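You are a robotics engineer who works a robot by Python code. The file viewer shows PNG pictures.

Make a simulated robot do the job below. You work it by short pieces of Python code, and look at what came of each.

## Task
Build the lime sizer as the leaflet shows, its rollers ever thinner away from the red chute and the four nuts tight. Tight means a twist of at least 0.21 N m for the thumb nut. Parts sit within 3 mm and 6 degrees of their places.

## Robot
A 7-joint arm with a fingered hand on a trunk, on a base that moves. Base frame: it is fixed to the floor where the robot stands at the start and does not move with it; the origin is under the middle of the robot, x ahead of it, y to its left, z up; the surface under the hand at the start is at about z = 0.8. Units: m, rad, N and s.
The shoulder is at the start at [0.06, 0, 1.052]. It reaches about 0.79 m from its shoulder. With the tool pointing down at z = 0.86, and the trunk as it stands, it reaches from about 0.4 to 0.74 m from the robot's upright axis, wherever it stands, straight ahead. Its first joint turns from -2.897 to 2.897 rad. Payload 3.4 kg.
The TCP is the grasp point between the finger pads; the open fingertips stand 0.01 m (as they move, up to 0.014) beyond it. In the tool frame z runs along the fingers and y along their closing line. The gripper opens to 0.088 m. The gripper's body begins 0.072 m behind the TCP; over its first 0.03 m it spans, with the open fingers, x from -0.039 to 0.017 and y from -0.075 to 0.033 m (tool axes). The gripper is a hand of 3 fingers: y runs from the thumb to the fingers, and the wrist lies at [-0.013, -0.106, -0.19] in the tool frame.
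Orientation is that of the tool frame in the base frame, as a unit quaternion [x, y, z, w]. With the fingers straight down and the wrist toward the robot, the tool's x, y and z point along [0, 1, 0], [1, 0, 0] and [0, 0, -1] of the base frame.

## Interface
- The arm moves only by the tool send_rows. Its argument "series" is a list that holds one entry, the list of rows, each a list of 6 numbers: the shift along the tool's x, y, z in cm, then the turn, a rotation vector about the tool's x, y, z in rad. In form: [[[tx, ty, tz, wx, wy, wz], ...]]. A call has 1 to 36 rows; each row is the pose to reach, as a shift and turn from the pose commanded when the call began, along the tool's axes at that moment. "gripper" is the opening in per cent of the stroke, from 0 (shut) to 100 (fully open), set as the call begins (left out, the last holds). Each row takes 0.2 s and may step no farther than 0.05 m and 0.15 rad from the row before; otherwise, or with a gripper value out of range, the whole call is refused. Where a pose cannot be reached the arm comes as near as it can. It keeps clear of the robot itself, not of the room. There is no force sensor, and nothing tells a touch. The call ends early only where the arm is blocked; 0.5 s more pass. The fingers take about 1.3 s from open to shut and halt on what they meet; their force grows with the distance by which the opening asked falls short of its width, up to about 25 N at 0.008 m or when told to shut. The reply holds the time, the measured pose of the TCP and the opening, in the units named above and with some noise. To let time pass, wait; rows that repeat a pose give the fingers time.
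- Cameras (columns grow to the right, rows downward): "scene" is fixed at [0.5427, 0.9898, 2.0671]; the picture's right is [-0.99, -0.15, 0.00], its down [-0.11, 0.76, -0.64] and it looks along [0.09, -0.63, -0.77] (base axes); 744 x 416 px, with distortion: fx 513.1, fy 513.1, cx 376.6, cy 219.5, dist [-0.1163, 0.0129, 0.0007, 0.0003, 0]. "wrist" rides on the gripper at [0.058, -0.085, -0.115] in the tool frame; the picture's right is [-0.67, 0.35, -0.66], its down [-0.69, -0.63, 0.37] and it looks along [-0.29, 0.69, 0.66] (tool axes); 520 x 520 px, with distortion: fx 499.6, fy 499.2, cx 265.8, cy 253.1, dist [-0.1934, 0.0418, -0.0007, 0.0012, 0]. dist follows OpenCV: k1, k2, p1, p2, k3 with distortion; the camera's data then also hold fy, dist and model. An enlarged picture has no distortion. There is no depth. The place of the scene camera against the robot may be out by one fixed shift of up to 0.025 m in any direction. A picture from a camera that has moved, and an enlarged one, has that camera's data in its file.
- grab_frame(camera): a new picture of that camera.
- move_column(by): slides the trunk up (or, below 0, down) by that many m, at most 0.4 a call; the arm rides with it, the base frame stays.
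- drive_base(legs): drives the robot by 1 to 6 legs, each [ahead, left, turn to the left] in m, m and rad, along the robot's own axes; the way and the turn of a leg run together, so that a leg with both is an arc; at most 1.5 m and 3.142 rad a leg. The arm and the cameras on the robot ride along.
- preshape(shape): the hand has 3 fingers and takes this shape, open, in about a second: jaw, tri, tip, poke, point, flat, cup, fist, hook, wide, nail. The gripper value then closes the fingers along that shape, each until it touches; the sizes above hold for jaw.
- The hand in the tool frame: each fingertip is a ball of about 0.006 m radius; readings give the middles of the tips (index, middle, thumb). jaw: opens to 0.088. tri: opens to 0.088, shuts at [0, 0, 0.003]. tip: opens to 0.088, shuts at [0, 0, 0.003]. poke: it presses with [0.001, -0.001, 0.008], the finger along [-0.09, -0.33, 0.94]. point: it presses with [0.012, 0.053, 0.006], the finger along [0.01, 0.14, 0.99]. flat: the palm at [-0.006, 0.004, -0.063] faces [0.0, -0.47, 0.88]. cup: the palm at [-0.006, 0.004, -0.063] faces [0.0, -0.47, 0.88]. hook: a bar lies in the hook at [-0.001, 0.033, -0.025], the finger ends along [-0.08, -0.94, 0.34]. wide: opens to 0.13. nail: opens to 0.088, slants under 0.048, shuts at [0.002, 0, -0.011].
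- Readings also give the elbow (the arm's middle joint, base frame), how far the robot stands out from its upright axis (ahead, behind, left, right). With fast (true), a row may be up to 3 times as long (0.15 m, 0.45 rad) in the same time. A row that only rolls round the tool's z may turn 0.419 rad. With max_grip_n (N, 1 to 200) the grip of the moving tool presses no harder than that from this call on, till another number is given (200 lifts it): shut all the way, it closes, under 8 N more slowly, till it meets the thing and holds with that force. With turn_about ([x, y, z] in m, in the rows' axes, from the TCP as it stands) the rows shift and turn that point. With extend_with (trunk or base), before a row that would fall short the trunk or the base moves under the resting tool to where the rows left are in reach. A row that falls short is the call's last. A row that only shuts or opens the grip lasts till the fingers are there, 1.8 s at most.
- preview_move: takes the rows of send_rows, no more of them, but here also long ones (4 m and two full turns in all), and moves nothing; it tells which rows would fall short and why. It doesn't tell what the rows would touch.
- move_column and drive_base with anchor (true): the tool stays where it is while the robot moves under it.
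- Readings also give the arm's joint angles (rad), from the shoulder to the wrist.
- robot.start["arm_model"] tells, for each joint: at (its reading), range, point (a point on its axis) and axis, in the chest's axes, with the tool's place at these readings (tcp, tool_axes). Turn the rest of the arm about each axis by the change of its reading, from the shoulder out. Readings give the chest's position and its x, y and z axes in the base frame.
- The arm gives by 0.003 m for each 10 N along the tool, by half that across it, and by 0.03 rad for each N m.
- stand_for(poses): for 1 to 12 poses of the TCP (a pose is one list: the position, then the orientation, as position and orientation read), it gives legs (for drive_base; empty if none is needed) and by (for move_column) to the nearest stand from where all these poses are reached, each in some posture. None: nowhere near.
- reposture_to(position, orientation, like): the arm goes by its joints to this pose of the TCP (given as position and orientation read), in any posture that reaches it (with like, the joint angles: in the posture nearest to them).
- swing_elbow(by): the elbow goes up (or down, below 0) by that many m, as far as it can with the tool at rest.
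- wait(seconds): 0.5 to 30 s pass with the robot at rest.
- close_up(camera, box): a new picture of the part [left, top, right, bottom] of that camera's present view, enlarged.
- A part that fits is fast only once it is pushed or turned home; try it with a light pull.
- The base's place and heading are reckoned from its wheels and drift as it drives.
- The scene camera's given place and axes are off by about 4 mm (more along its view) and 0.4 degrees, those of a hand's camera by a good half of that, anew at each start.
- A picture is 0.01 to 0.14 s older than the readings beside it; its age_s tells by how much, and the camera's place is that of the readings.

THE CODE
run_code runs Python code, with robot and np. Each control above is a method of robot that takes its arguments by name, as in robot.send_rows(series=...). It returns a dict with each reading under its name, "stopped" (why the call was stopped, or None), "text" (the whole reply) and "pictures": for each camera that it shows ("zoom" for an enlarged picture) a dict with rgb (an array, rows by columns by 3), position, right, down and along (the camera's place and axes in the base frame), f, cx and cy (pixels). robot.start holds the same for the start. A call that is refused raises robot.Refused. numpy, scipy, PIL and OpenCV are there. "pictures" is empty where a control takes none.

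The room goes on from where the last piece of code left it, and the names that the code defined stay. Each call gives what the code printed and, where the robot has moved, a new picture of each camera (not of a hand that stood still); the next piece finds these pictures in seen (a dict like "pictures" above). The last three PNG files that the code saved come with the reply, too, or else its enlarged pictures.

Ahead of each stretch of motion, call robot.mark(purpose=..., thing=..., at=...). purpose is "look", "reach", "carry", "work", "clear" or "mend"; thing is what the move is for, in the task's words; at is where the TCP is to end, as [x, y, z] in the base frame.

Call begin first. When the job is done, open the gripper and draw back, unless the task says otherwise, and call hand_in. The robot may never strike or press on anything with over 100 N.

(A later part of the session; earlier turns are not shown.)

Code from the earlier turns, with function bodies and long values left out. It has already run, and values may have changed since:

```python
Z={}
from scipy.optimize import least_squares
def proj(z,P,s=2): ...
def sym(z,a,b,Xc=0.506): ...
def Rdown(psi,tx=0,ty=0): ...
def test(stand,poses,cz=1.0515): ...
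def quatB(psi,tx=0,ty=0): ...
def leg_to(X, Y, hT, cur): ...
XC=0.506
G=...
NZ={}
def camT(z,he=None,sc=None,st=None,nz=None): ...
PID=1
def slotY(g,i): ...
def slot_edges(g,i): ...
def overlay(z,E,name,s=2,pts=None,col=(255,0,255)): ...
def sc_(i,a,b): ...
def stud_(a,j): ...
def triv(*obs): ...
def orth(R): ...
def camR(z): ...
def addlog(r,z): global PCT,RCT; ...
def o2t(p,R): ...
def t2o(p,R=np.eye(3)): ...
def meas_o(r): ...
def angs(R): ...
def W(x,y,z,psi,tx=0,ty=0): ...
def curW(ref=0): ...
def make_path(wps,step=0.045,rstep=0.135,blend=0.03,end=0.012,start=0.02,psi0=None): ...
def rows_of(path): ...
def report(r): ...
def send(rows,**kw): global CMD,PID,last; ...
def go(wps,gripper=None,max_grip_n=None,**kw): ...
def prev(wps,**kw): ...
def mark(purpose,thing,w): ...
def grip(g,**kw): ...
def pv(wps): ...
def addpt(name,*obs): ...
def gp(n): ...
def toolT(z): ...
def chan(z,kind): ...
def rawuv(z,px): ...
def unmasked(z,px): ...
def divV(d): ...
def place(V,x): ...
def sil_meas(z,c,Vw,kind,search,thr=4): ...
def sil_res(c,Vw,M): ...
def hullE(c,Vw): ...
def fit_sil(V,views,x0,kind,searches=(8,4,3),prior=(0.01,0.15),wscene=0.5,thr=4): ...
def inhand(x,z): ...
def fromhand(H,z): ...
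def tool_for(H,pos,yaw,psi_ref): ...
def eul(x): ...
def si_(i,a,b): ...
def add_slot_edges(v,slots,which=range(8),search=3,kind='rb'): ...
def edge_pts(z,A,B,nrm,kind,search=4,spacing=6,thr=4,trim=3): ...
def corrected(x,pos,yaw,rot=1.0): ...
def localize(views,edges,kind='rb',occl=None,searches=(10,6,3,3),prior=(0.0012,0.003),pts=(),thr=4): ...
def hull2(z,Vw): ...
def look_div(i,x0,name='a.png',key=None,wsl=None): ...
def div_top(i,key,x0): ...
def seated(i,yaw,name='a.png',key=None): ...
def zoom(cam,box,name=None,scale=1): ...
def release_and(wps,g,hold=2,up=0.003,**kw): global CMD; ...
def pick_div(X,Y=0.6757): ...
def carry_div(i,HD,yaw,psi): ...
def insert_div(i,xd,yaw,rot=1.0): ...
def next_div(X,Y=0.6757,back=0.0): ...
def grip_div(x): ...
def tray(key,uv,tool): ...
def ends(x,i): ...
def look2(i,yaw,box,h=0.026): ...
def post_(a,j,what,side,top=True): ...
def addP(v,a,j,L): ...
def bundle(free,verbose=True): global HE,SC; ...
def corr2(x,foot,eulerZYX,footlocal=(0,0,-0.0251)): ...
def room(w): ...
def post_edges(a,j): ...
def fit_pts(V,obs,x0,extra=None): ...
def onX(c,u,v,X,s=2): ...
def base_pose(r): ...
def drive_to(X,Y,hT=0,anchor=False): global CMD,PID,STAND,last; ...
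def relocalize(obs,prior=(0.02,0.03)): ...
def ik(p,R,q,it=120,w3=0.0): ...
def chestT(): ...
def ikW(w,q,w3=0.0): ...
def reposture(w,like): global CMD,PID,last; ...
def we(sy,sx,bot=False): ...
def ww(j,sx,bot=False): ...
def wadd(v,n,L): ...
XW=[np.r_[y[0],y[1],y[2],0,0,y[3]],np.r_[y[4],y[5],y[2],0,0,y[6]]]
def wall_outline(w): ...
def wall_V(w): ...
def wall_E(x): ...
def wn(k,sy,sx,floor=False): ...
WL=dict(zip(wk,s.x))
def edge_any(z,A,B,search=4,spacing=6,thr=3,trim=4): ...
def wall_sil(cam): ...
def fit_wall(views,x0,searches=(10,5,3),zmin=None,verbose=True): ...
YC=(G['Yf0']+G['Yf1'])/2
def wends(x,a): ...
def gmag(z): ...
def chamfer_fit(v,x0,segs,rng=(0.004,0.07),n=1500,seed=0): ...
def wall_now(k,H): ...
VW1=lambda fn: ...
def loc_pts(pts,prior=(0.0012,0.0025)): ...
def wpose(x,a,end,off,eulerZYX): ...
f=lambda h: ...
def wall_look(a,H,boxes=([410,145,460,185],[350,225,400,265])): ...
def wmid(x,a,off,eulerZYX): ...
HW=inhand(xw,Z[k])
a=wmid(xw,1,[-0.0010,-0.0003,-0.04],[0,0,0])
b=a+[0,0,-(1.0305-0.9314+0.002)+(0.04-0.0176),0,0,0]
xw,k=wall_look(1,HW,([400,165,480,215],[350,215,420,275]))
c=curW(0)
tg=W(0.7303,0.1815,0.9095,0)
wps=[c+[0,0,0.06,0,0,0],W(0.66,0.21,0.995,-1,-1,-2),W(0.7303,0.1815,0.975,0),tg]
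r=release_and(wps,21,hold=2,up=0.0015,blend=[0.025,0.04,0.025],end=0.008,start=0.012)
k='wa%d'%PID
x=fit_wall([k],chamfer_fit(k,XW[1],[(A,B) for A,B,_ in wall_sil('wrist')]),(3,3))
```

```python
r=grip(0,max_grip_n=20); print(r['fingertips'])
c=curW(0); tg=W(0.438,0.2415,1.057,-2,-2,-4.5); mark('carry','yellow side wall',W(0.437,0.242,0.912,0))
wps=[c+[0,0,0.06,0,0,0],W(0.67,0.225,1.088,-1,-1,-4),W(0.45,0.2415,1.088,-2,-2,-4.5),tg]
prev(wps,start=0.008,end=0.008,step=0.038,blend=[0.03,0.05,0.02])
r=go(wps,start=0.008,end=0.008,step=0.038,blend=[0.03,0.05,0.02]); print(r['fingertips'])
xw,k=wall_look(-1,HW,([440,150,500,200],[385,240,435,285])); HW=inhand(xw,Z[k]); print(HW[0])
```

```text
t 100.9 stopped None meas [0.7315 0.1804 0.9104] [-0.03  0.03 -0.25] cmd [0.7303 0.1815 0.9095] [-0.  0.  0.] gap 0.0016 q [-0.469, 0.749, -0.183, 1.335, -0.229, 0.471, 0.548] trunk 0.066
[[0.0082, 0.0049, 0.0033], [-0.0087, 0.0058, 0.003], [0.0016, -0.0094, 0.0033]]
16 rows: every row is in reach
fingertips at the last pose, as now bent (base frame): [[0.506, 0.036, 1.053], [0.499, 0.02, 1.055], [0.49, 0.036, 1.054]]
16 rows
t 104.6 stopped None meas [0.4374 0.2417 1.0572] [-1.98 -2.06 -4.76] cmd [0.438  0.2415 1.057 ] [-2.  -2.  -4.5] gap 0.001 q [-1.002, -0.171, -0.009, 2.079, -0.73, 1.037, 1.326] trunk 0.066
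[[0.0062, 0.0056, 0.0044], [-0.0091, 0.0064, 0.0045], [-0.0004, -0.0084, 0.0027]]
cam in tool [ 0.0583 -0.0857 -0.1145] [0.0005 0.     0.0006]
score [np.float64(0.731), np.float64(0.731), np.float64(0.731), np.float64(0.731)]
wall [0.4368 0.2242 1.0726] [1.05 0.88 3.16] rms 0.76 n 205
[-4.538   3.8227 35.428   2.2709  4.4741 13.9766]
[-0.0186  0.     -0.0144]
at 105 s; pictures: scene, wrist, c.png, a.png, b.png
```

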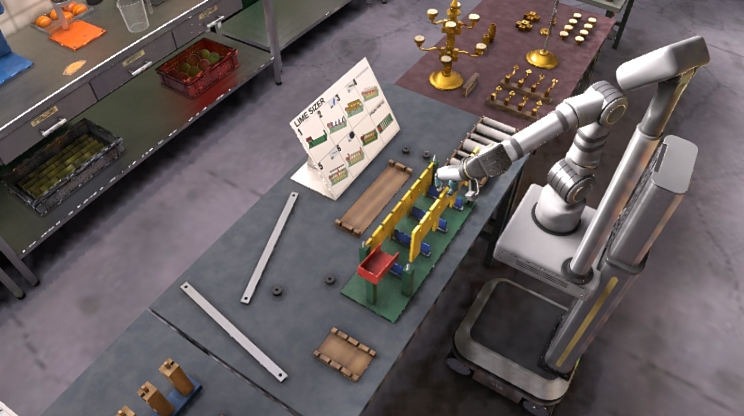

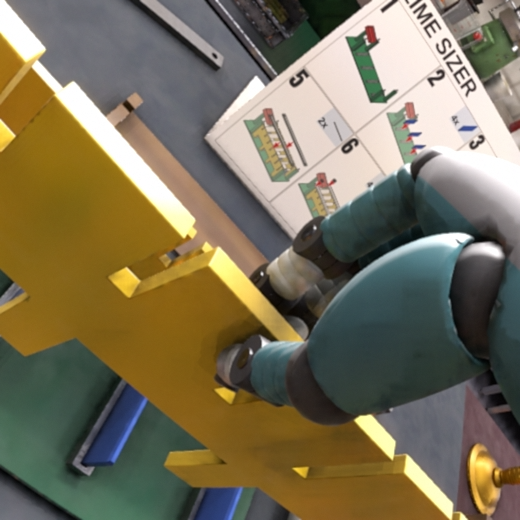

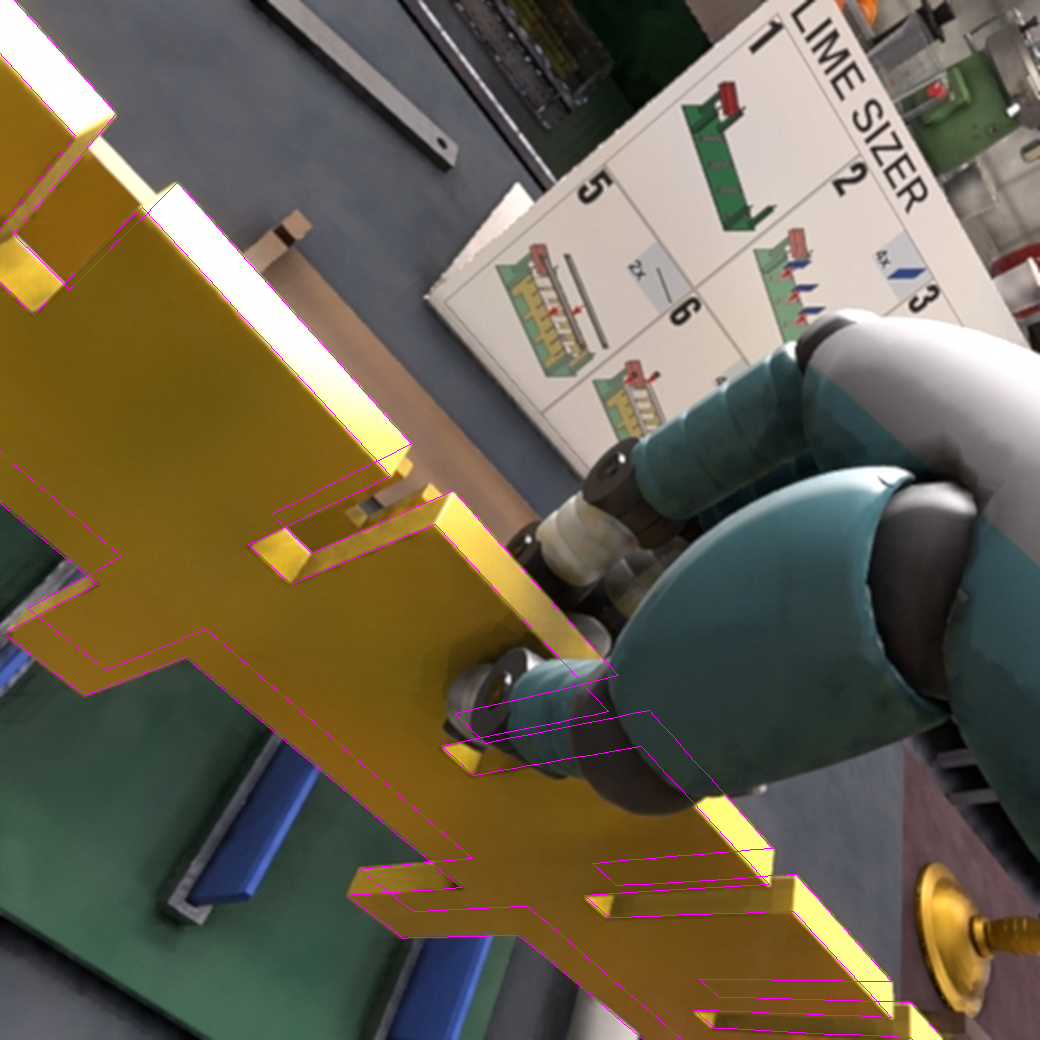

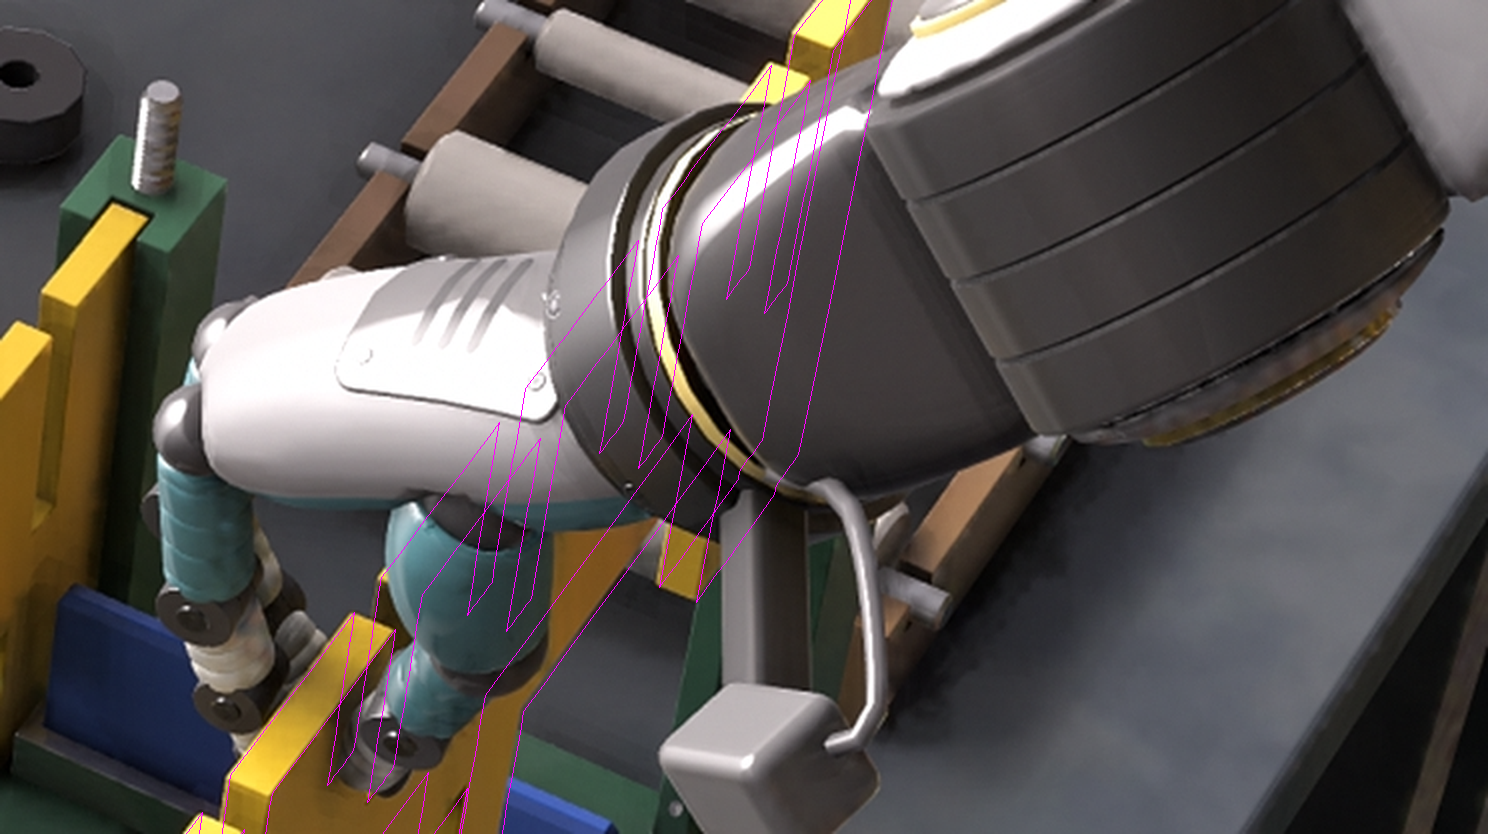

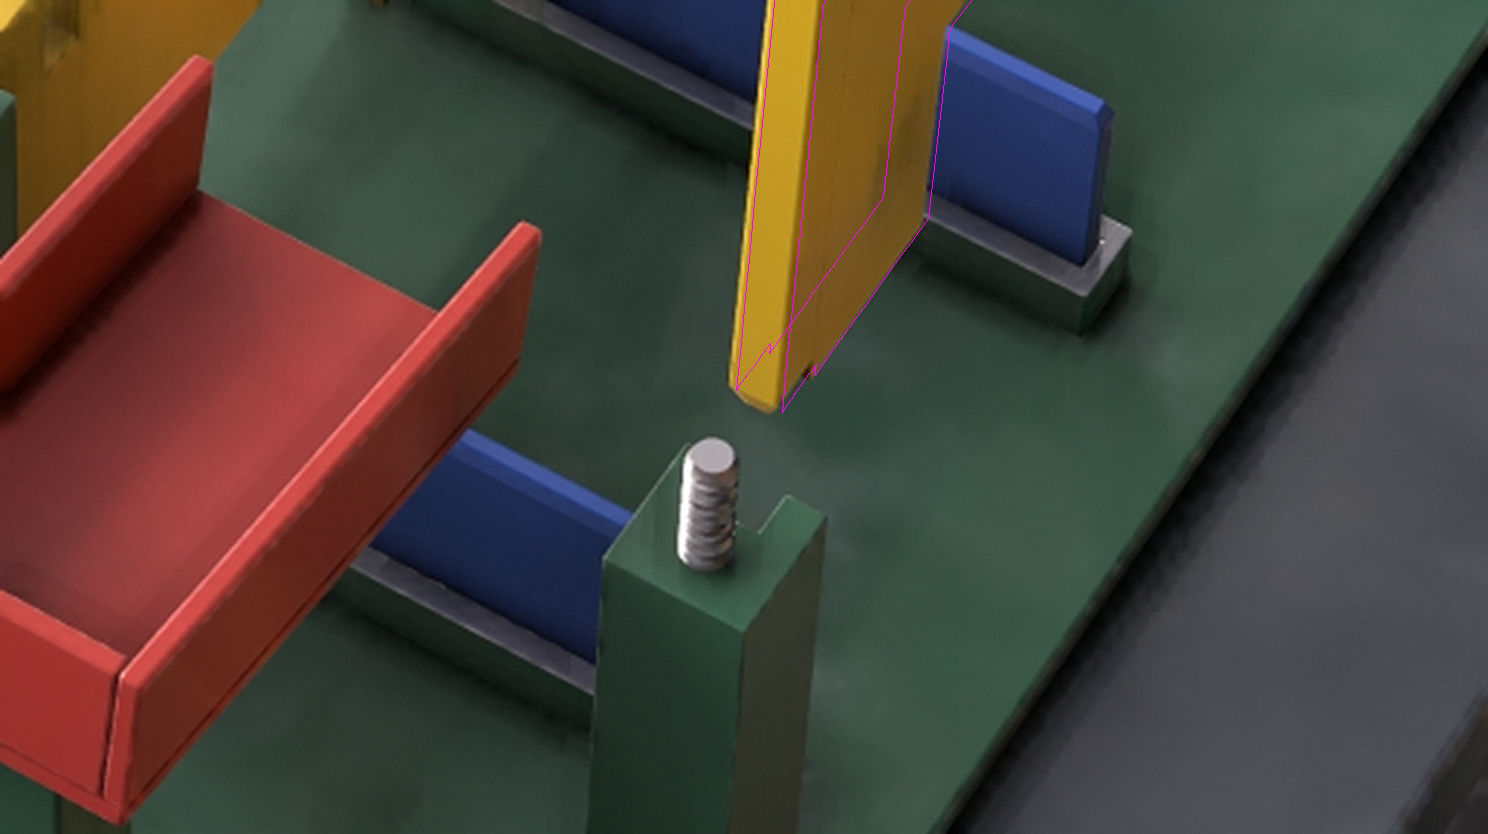

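```python
def refine_wall(k,H,svs,pts=()):
    pid=Z[k]['pid']; n=np.zeros(6); C={v:camT(Z[v]) for v in svs}
    def X(y): NZ[pid]=y; return fromhand(H,Z[k])
    for se in (6,4,3):
        x=X(n); M=[]
        for v in svs:
            for A,B,kd in wall_sil('scene'):
                Pw=place(np.array([A,B,[0,(A[1]+B[1])/2+(0.01 if A[1]==B[1] and abs(A[1])<0.19 else -0.01*np.sign(A[1]) if A[1]==B[1] else 0),-0.05 if A[1]!=B[1] else (A[2]+B[2])/2]]),x)
                uv=proj(C[v],Pw,1)
                if np.abs(uv).max()>3000: continue
                px=edge_pts(Z[v],uv[0],uv[1],uv[2]-(uv[0]+uv[1])/2,'yellow',se,thr=10)
                if len(px): M.append((v,A,B,px))
        def f(y):
            x=X(y); return np.concatenate([0.5*sil_res(C[v],place(np.array([A,B]),x),[(0,1,px)]) for v,A,B,px in M]+[(proj(camT(Z[k]),P)[0]-uv)/1.5 for P,uv in pts]+[y/np.r_[[0.001]*3,[0.003]*3]])
        s=least_squares(f,n,x_scale=1e-3,loss='soft_l1'); n=s.x
    x=X(n); print('nz',n,'rms',np.sqrt(np.mean(s.fun**2)).round(2),len(s.fun),eul(x)); return x
Z['e2']=zoom('scene',[390,180,490,270])
xw=refine_wall(k,HW,['e0','e1','e2'],[(sc_(2,-1,1)(G),(166,903)),(sc_(2,-1,-1)(G),(199,923)),(gp('h2'),(443,145))]); print(wends(xw,-1))
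overlay(Z['e2'],wall_E(xw),'a.png')
```

```text
nz [-0.0073  0.0189  0.0241  0.0212 -0.0065  0.0077] rms 14.52 266 [1.51 0.5  4.37]
[-12.9675  24.4641  63.396   -3.0281  25.7236  33.7342]
at 105 s; pictures: a.png
```

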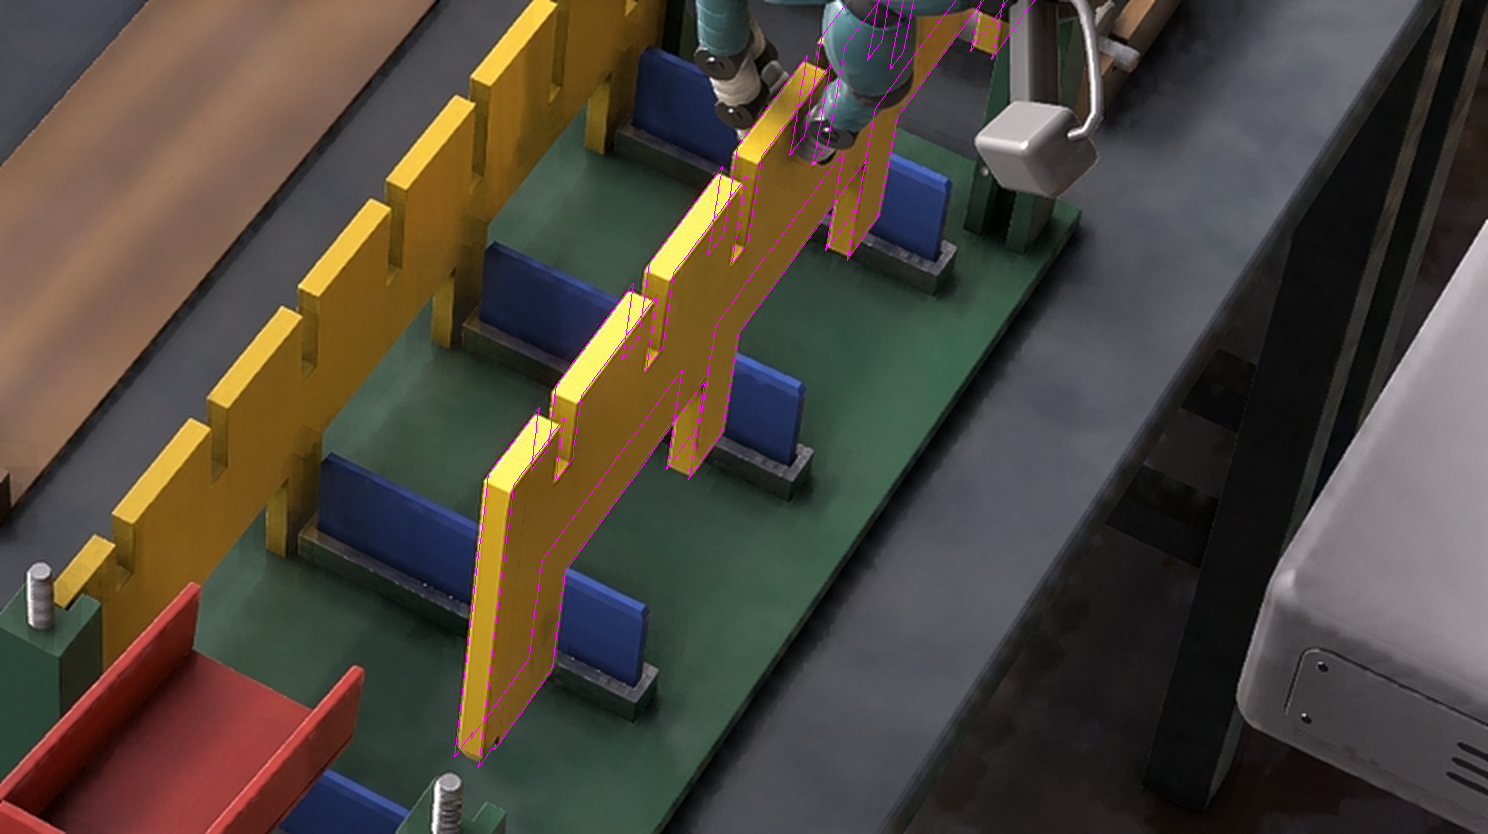

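```python
NZ[Z[k]['pid']]=np.zeros(6)
pts=[(sc_(3,-1,1)(G),(166,903)),(sc_(3,-1,-1)(G),(199,923)),(gp('h2'),(443,145))]
print([(proj(camT(Z[k]),P)[0]-uv).round(1) for P,uv in pts])
xw=refine_wall(k,HW,['e0','e1','e2'],pts); print(wends(xw,-1))
overlay(Z['e2'],wall_E(xw),'a.png')
```

```text
[array([ 1.6, -3.4]), array([ 1. , -1.3]), array([-1.4, -4.7])]
nz [ 0.0001  0.0022  0.0018 -0.0044  0.0005 -0.0005] rms 0.43 267 [1.02 0.91 2.91]
[-4.3936  5.5891 36.396   2.226   6.1472 16.6431]
at 105 s; pictures: a.png
```

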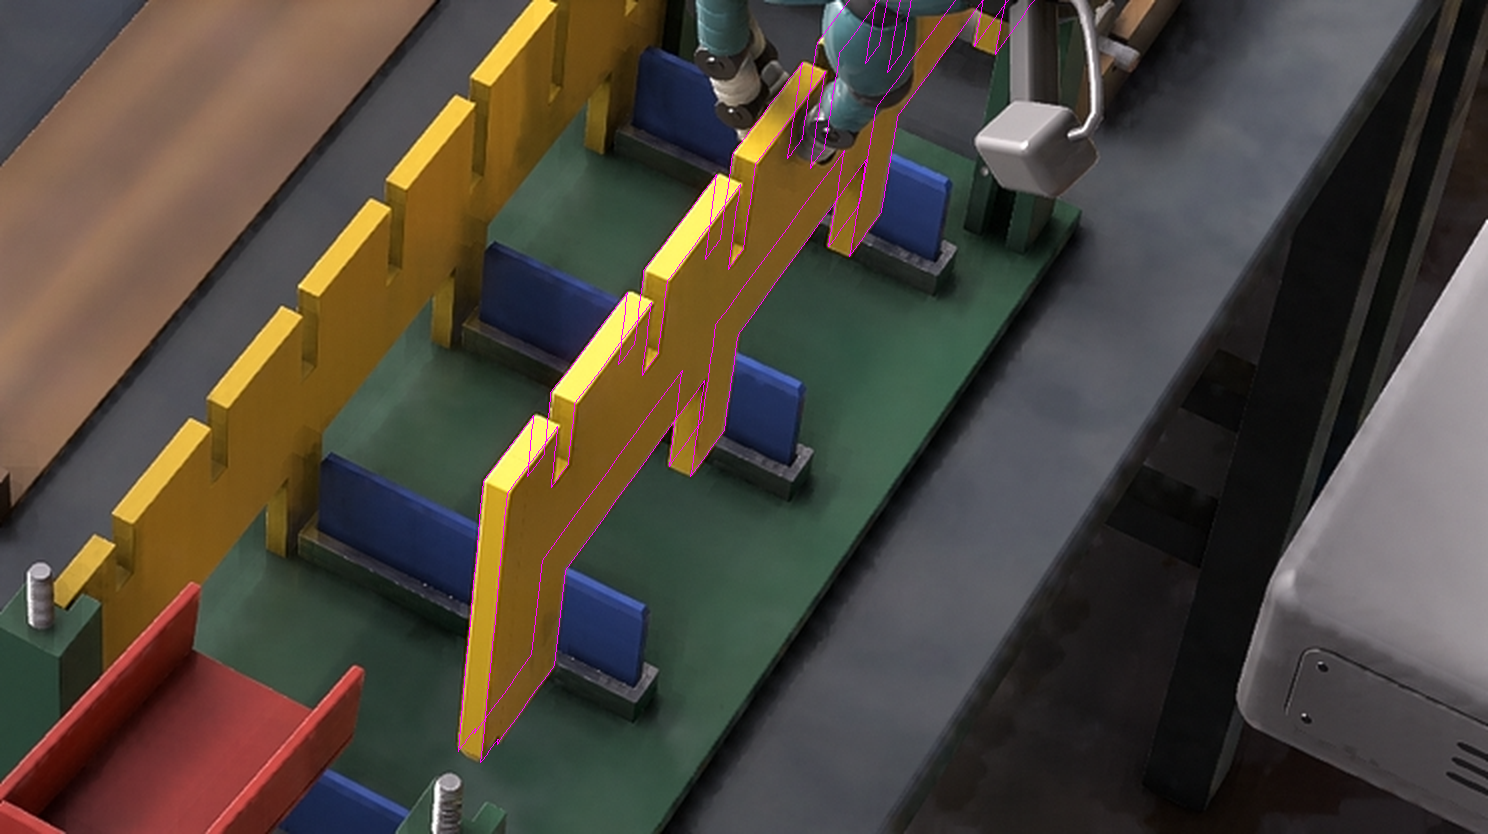

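```python
f=lambda h: wpose(xw,-1,0,[0,0.001,h],[0,0,1.8])
mark('work','yellow side wall',W(0.437,0.242,0.912,0))
r=send(rows_of([f(0.014),f(0.009),f(0.005),f(0.001),f(-0.003)])); print(r['fingertips'])
xw,k=wall_look(-1,HW,([440,150,500,200],[385,240,435,285])); HW=inhand(xw,Z[k]); print(HW[0])
Z['e2']=zoom('scene',[390,180,490,270]); xw=refine_wall(k,HW,['e0','e1','e2']); print(wends(xw,-1))
```

```text
t 105.9 stopped None meas [0.4373 0.2397 1.0346] [-3.   -2.71 -5.51] cmd [0.4377 0.2384 1.0334] [-3.03 -2.97 -5.56] gap 0.001 q [-0.993, -0.143, 0.007, 2.129, -0.777, 1.002, 1.407] trunk 0.066
[[0.0055, 0.0068, 0.0044], [-0.0083, 0.0073, 0.0042], [-0.0003, -0.0081, 0.0013]]
cam in tool [ 0.0578 -0.0856 -0.1157] [-0.0003 -0.0003 -0.002 ]
score [np.float64(0.714), np.float64(0.714), np.float64(0.714), np.float64(0.714)]
wall [0.4363 0.2222 1.0512] [-0.34  0.41  3.12] rms 0.87 n 204
[ 0.6964  1.8532 13.8525 -1.756   2.4382 -7.3352]
[-0.0183 -0.     -0.0141]
nz [ 0.0005  0.0016  0.0003 -0.0055  0.001  -0.0003] rms 0.39 265 [-0.36  0.46  2.81]
[ 1.1438  2.9643 13.1468 -1.4544  3.4393 -5.8996]
at 106 s; pictures: scene, wrist, c.png, a.png, b.png
```

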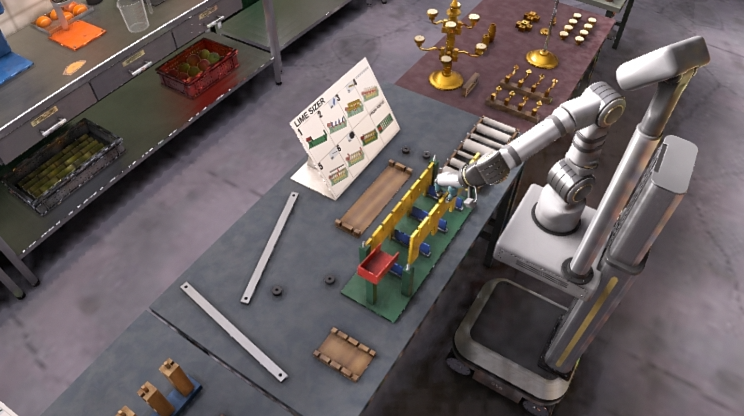

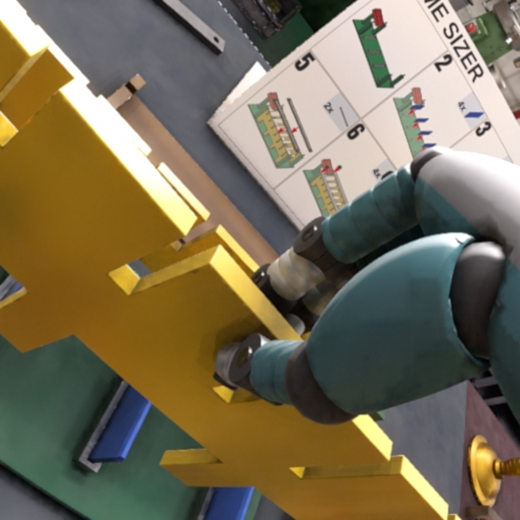

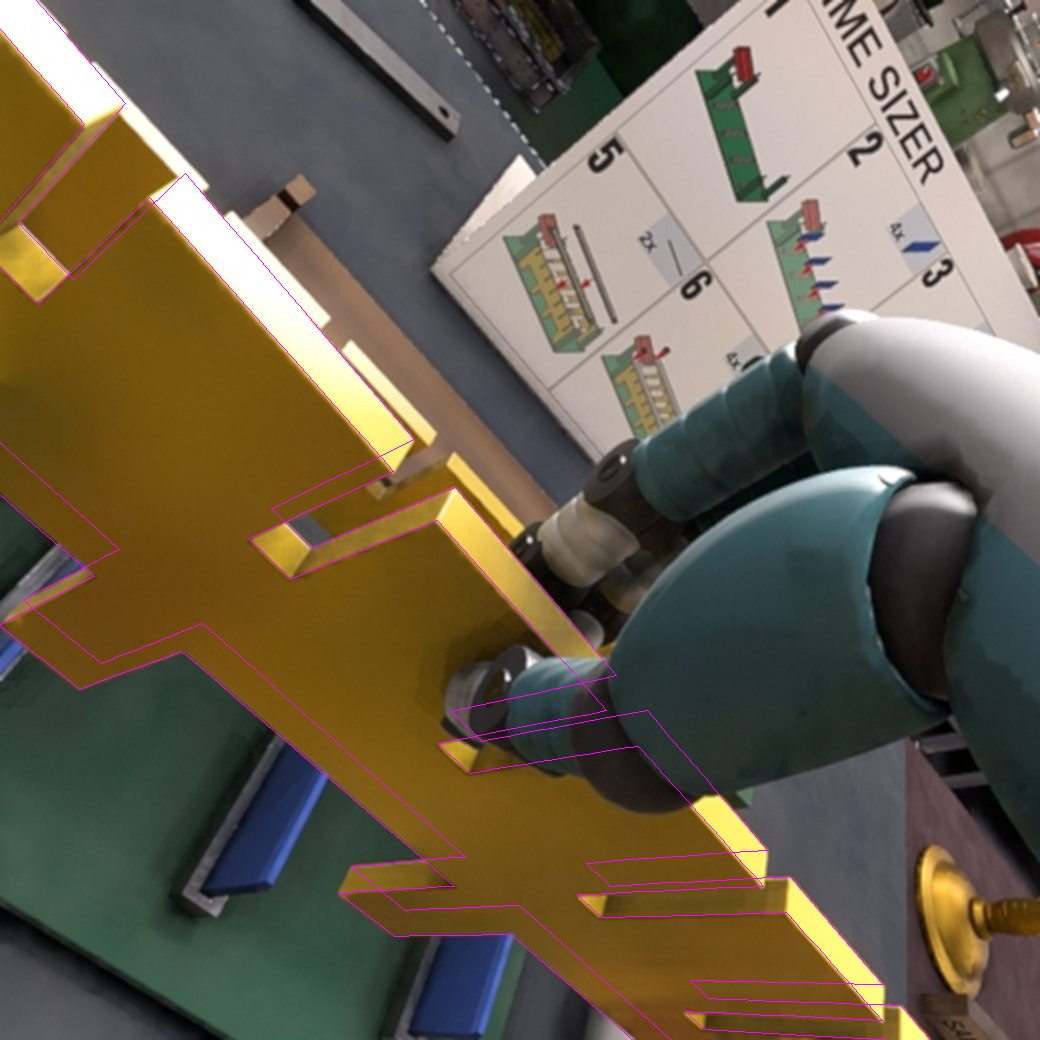

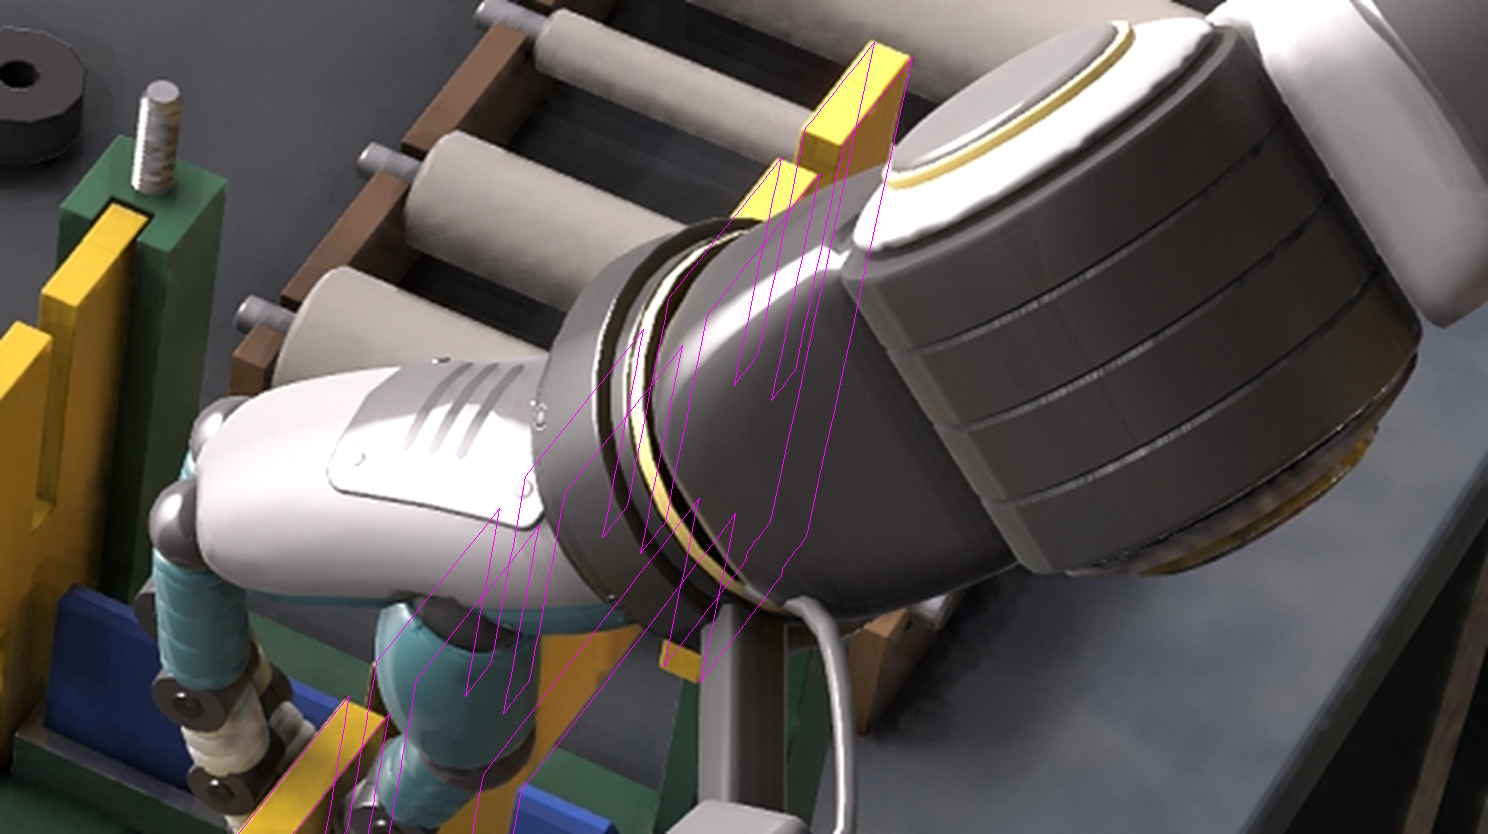

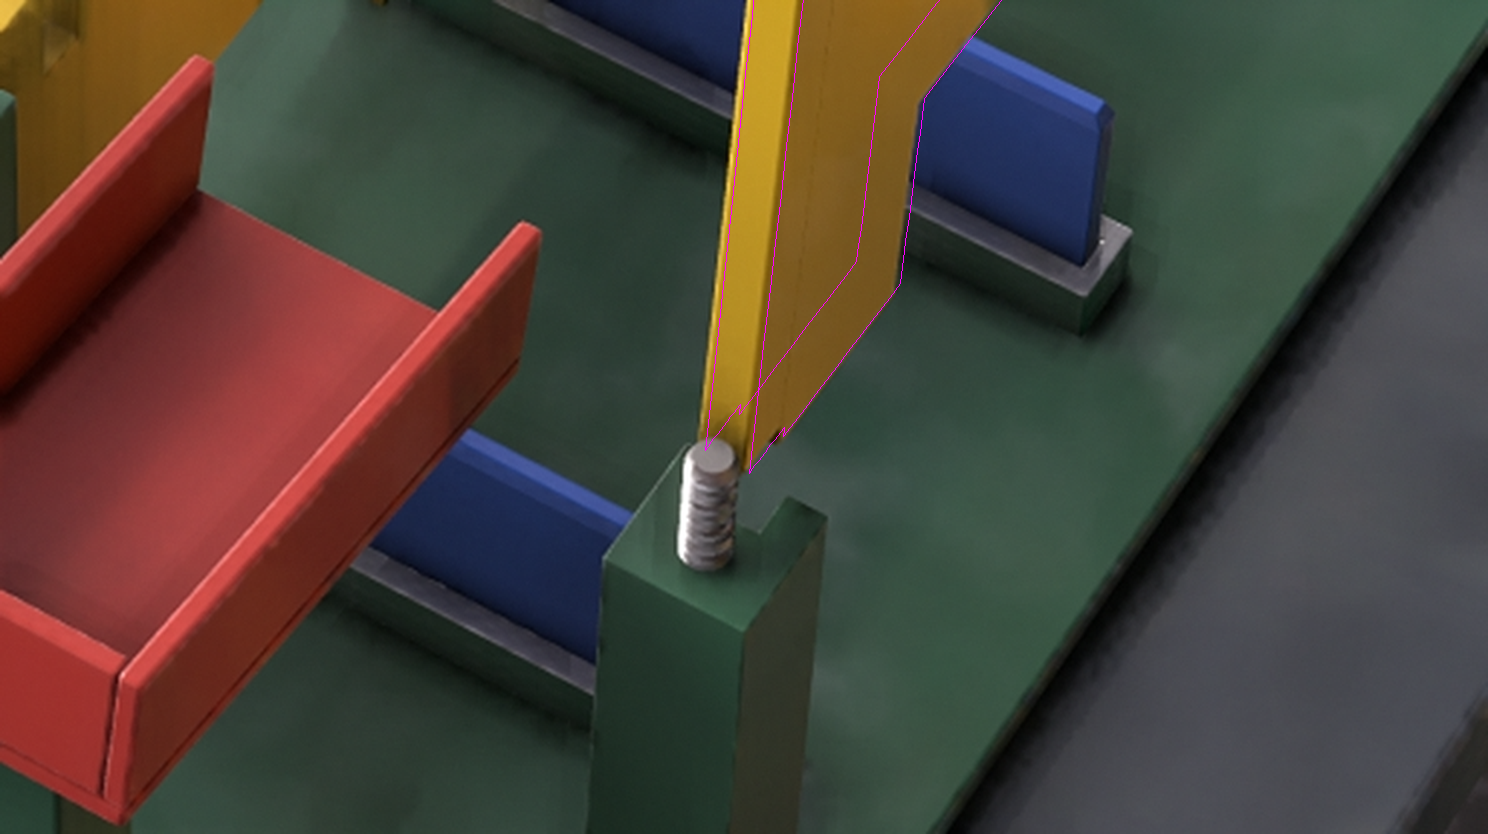

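```python
r=send(rows_of([wmid(xw,-1,[0,y,h],[0,0,p]) for y,h,p in [(0.0008,0.001,2.0),(0.0,-0.002,1.4),(0,-0.005,0.9),(0,-0.010,0.4),(0,-0.017,-0.1)]])); print(r['fingertips'])
xw,k=wall_look(-1,HW,([440,150,500,200],[385,240,435,285])); HW=inhand(xw,Z[k]); print(HW[0])
Z['e2']=zoom('scene',[390,180,490,270]); xw=refine_wall(k,HW,['e0','e1','e2']); print(wends(xw,-1))
```

```text
t 107.4 stopped None meas [0.4362 0.2402 1.0117] [-2.53 -3.48 -8.41] cmd [0.437  0.2401 1.0123] [-2.62 -3.56 -8.44] gap 0.0009 q [-0.995, -0.087, 0.031, 2.157, -0.836, 0.991, 1.473] trunk 0.066
[[0.0055, 0.0068, 0.0044], [-0.0086, 0.0071, 0.0038], [-0.0003, -0.0081, 0.0013]]
cam in tool [ 0.0585 -0.0869 -0.1141] [ 0.0012 -0.0005  0.0005]
score [np.float64(0.742), np.float64(0.742), np.float64(0.742), np.float64(0.742)]
wall [0.4339 0.2241 1.0271] [-0.46 -0.16  0.84] rms 0.88 n 204
[ -0.2417  -0.664  -18.1205  -3.3188  -0.6097 -23.8407]
[-0.0185 -0.0001 -0.0139]
nz [ 0.0017  0.0002  0.0014 -0.0028  0.0021  0.0024] rms 0.43 256 [-0.32 -0.04  0.68]
[  0.8661  -0.6953 -17.2711  -1.2905  -0.662  -21.8785]
at 107 s; pictures: scene, wrist, c.png, a.png, b.png
```

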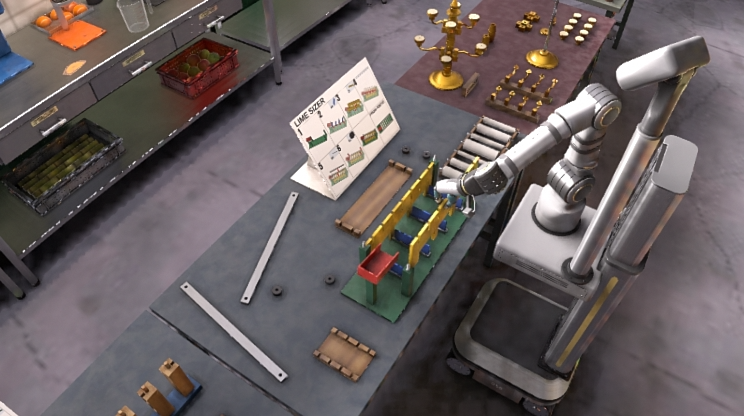

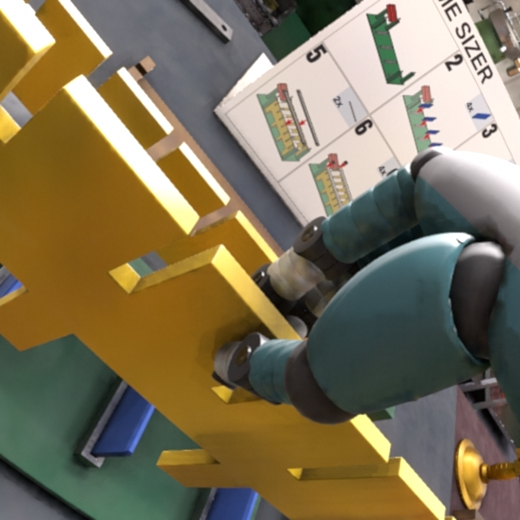

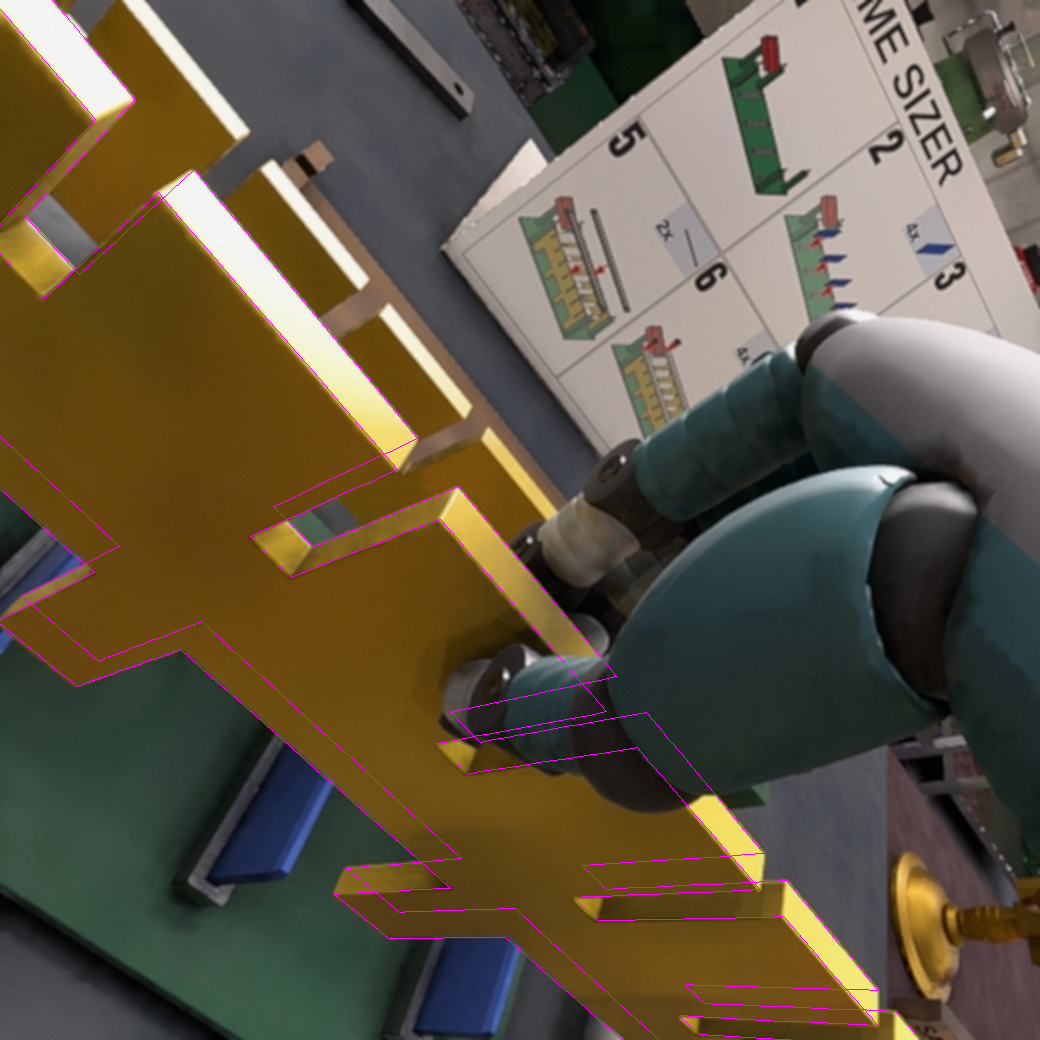

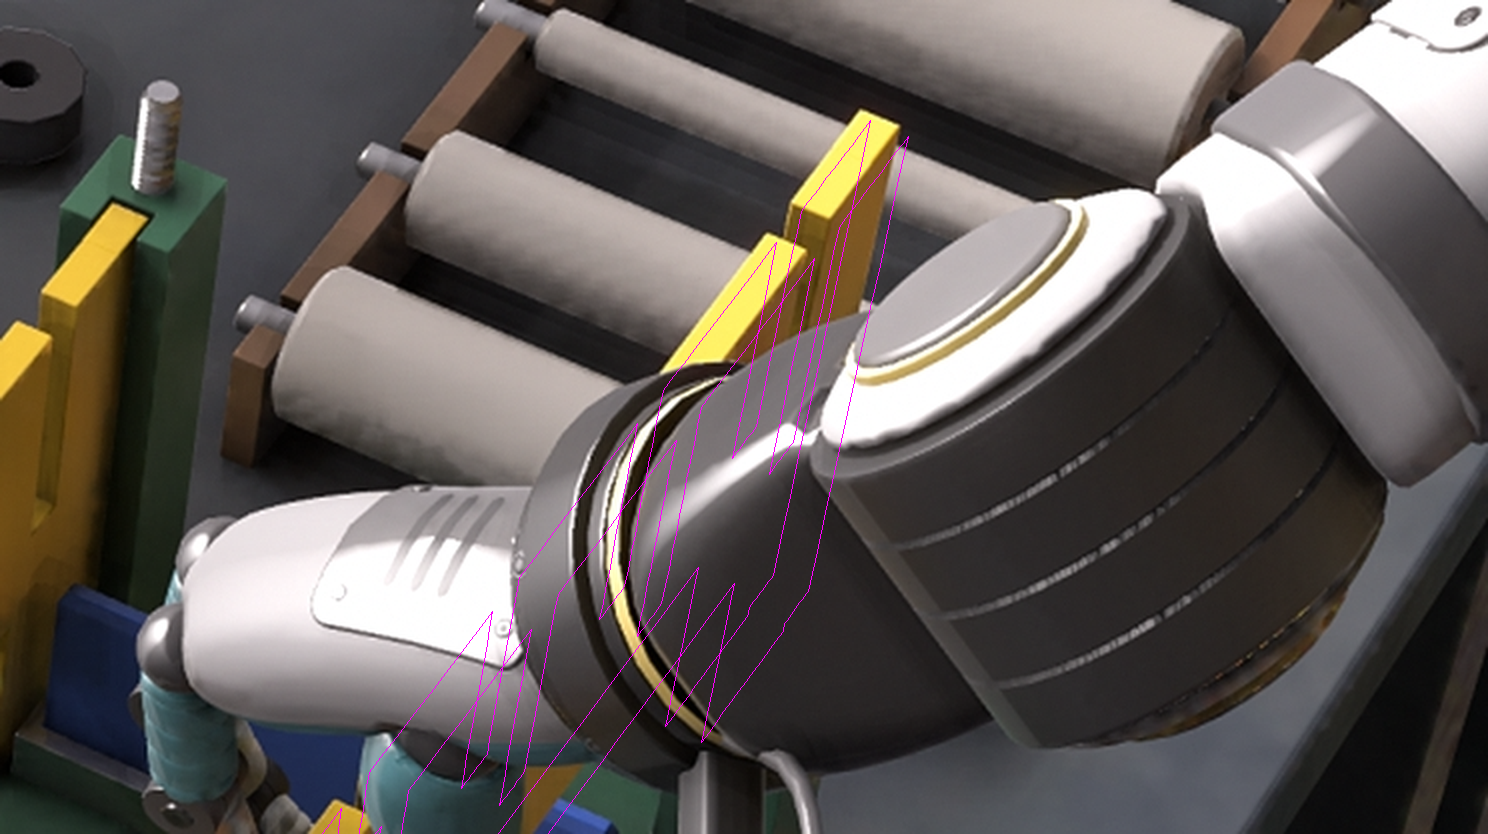

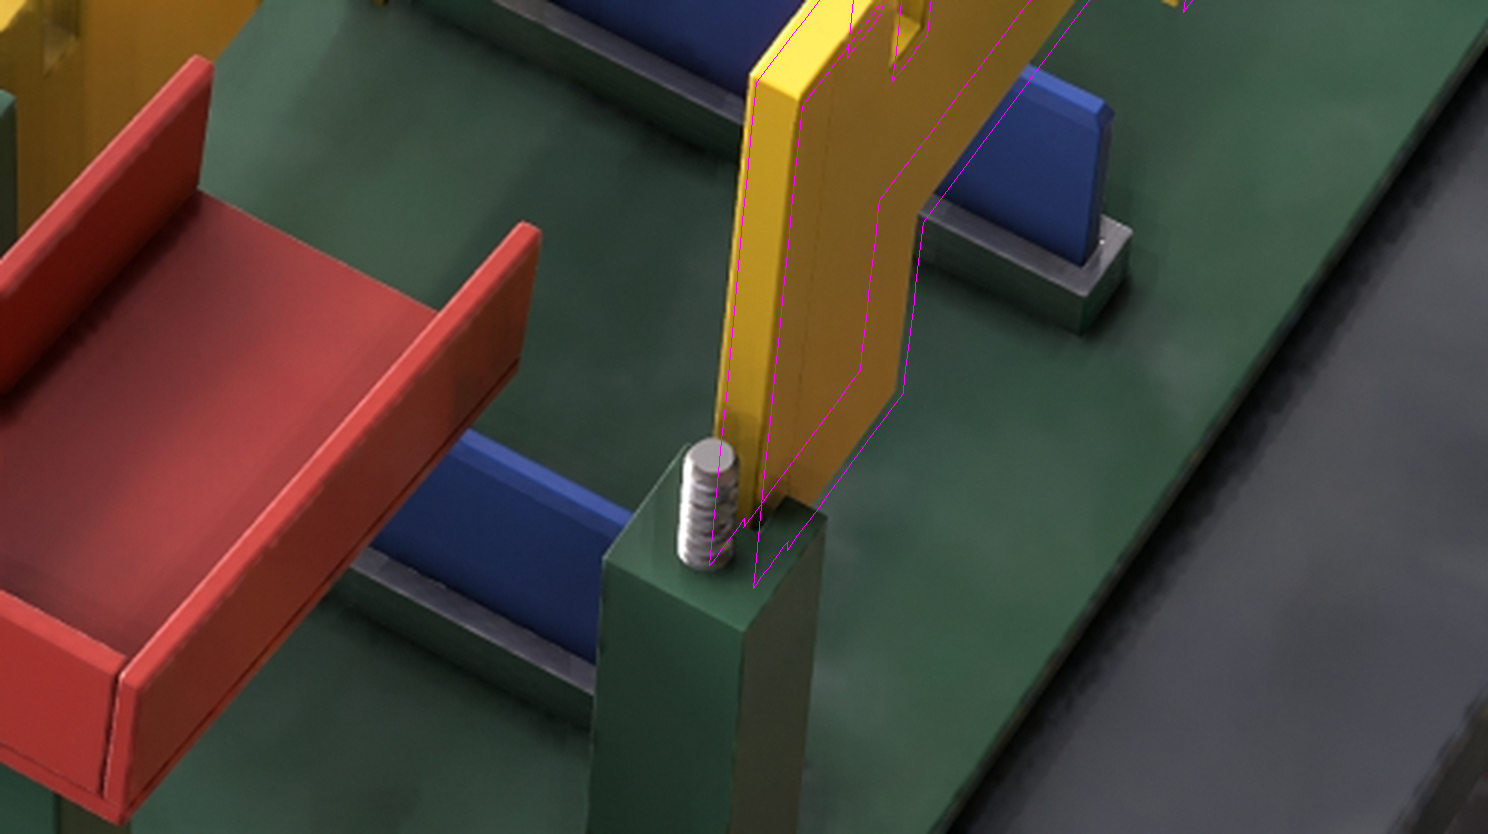

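```python
a=wmid(xw,-1,[0,0,-0.04],[0,0,0]); b=wmid(xw,-1,[0,0,0.9314-WL['ht']-G['zp']-0.002],[0,0,0])
prev([a,b],step=0.02,start=0.008,end=0.003,blend=0.005)
r=go([a,b],step=0.02,start=0.008,end=0.003,blend=0.005); print(r['fingertips'])
xw,k=wall_look(-1,HW,([430,160,500,215],[380,225,450,290])); print(xw[2]-G['zp'],inhand(xw,Z[k])[0])
```

```text
9 rows: every row is in reach
fingertips at the last pose, as now bent (base frame): [[0.505, 0.033, 0.909], [0.499, 0.02, 0.911], [0.49, 0.035, 0.91]]
9 rows
t 109.4 stopped None meas [0.4369 0.2418 0.9142] [-2.31 -3.56 -9.15] cmd [0.4372 0.242  0.913 ] [-2.27 -3.54 -9.12] gap 0.0009 q [-0.99, 0.141, 0.045, 2.264, -1.061, 0.812, 1.819] trunk 0.066
[[0.0055, 0.0068, 0.0044], [-0.0086, 0.0071, 0.0038], [0.001, -0.0078, 0.0016]]
cam in tool [ 0.0584 -0.0863 -0.1143] [ 0.0008 -0.0015 -0.0006]
score [np.float64(0.722), np.float64(0.722), np.float64(0.722), np.float64(0.722)]
wall [0.4351 0.226  0.9302] [-0.36 -0.11 -0.05] rms 0.9 n 206
[   0.511    -0.5283 -118.0135   -1.9489   -0.5204 -117.6822]
-0.0017343988983115066 [-0.0184 -0.0002 -0.0142]
at 109 s; pictures: scene, wrist, c.png, a.png, b.png
```

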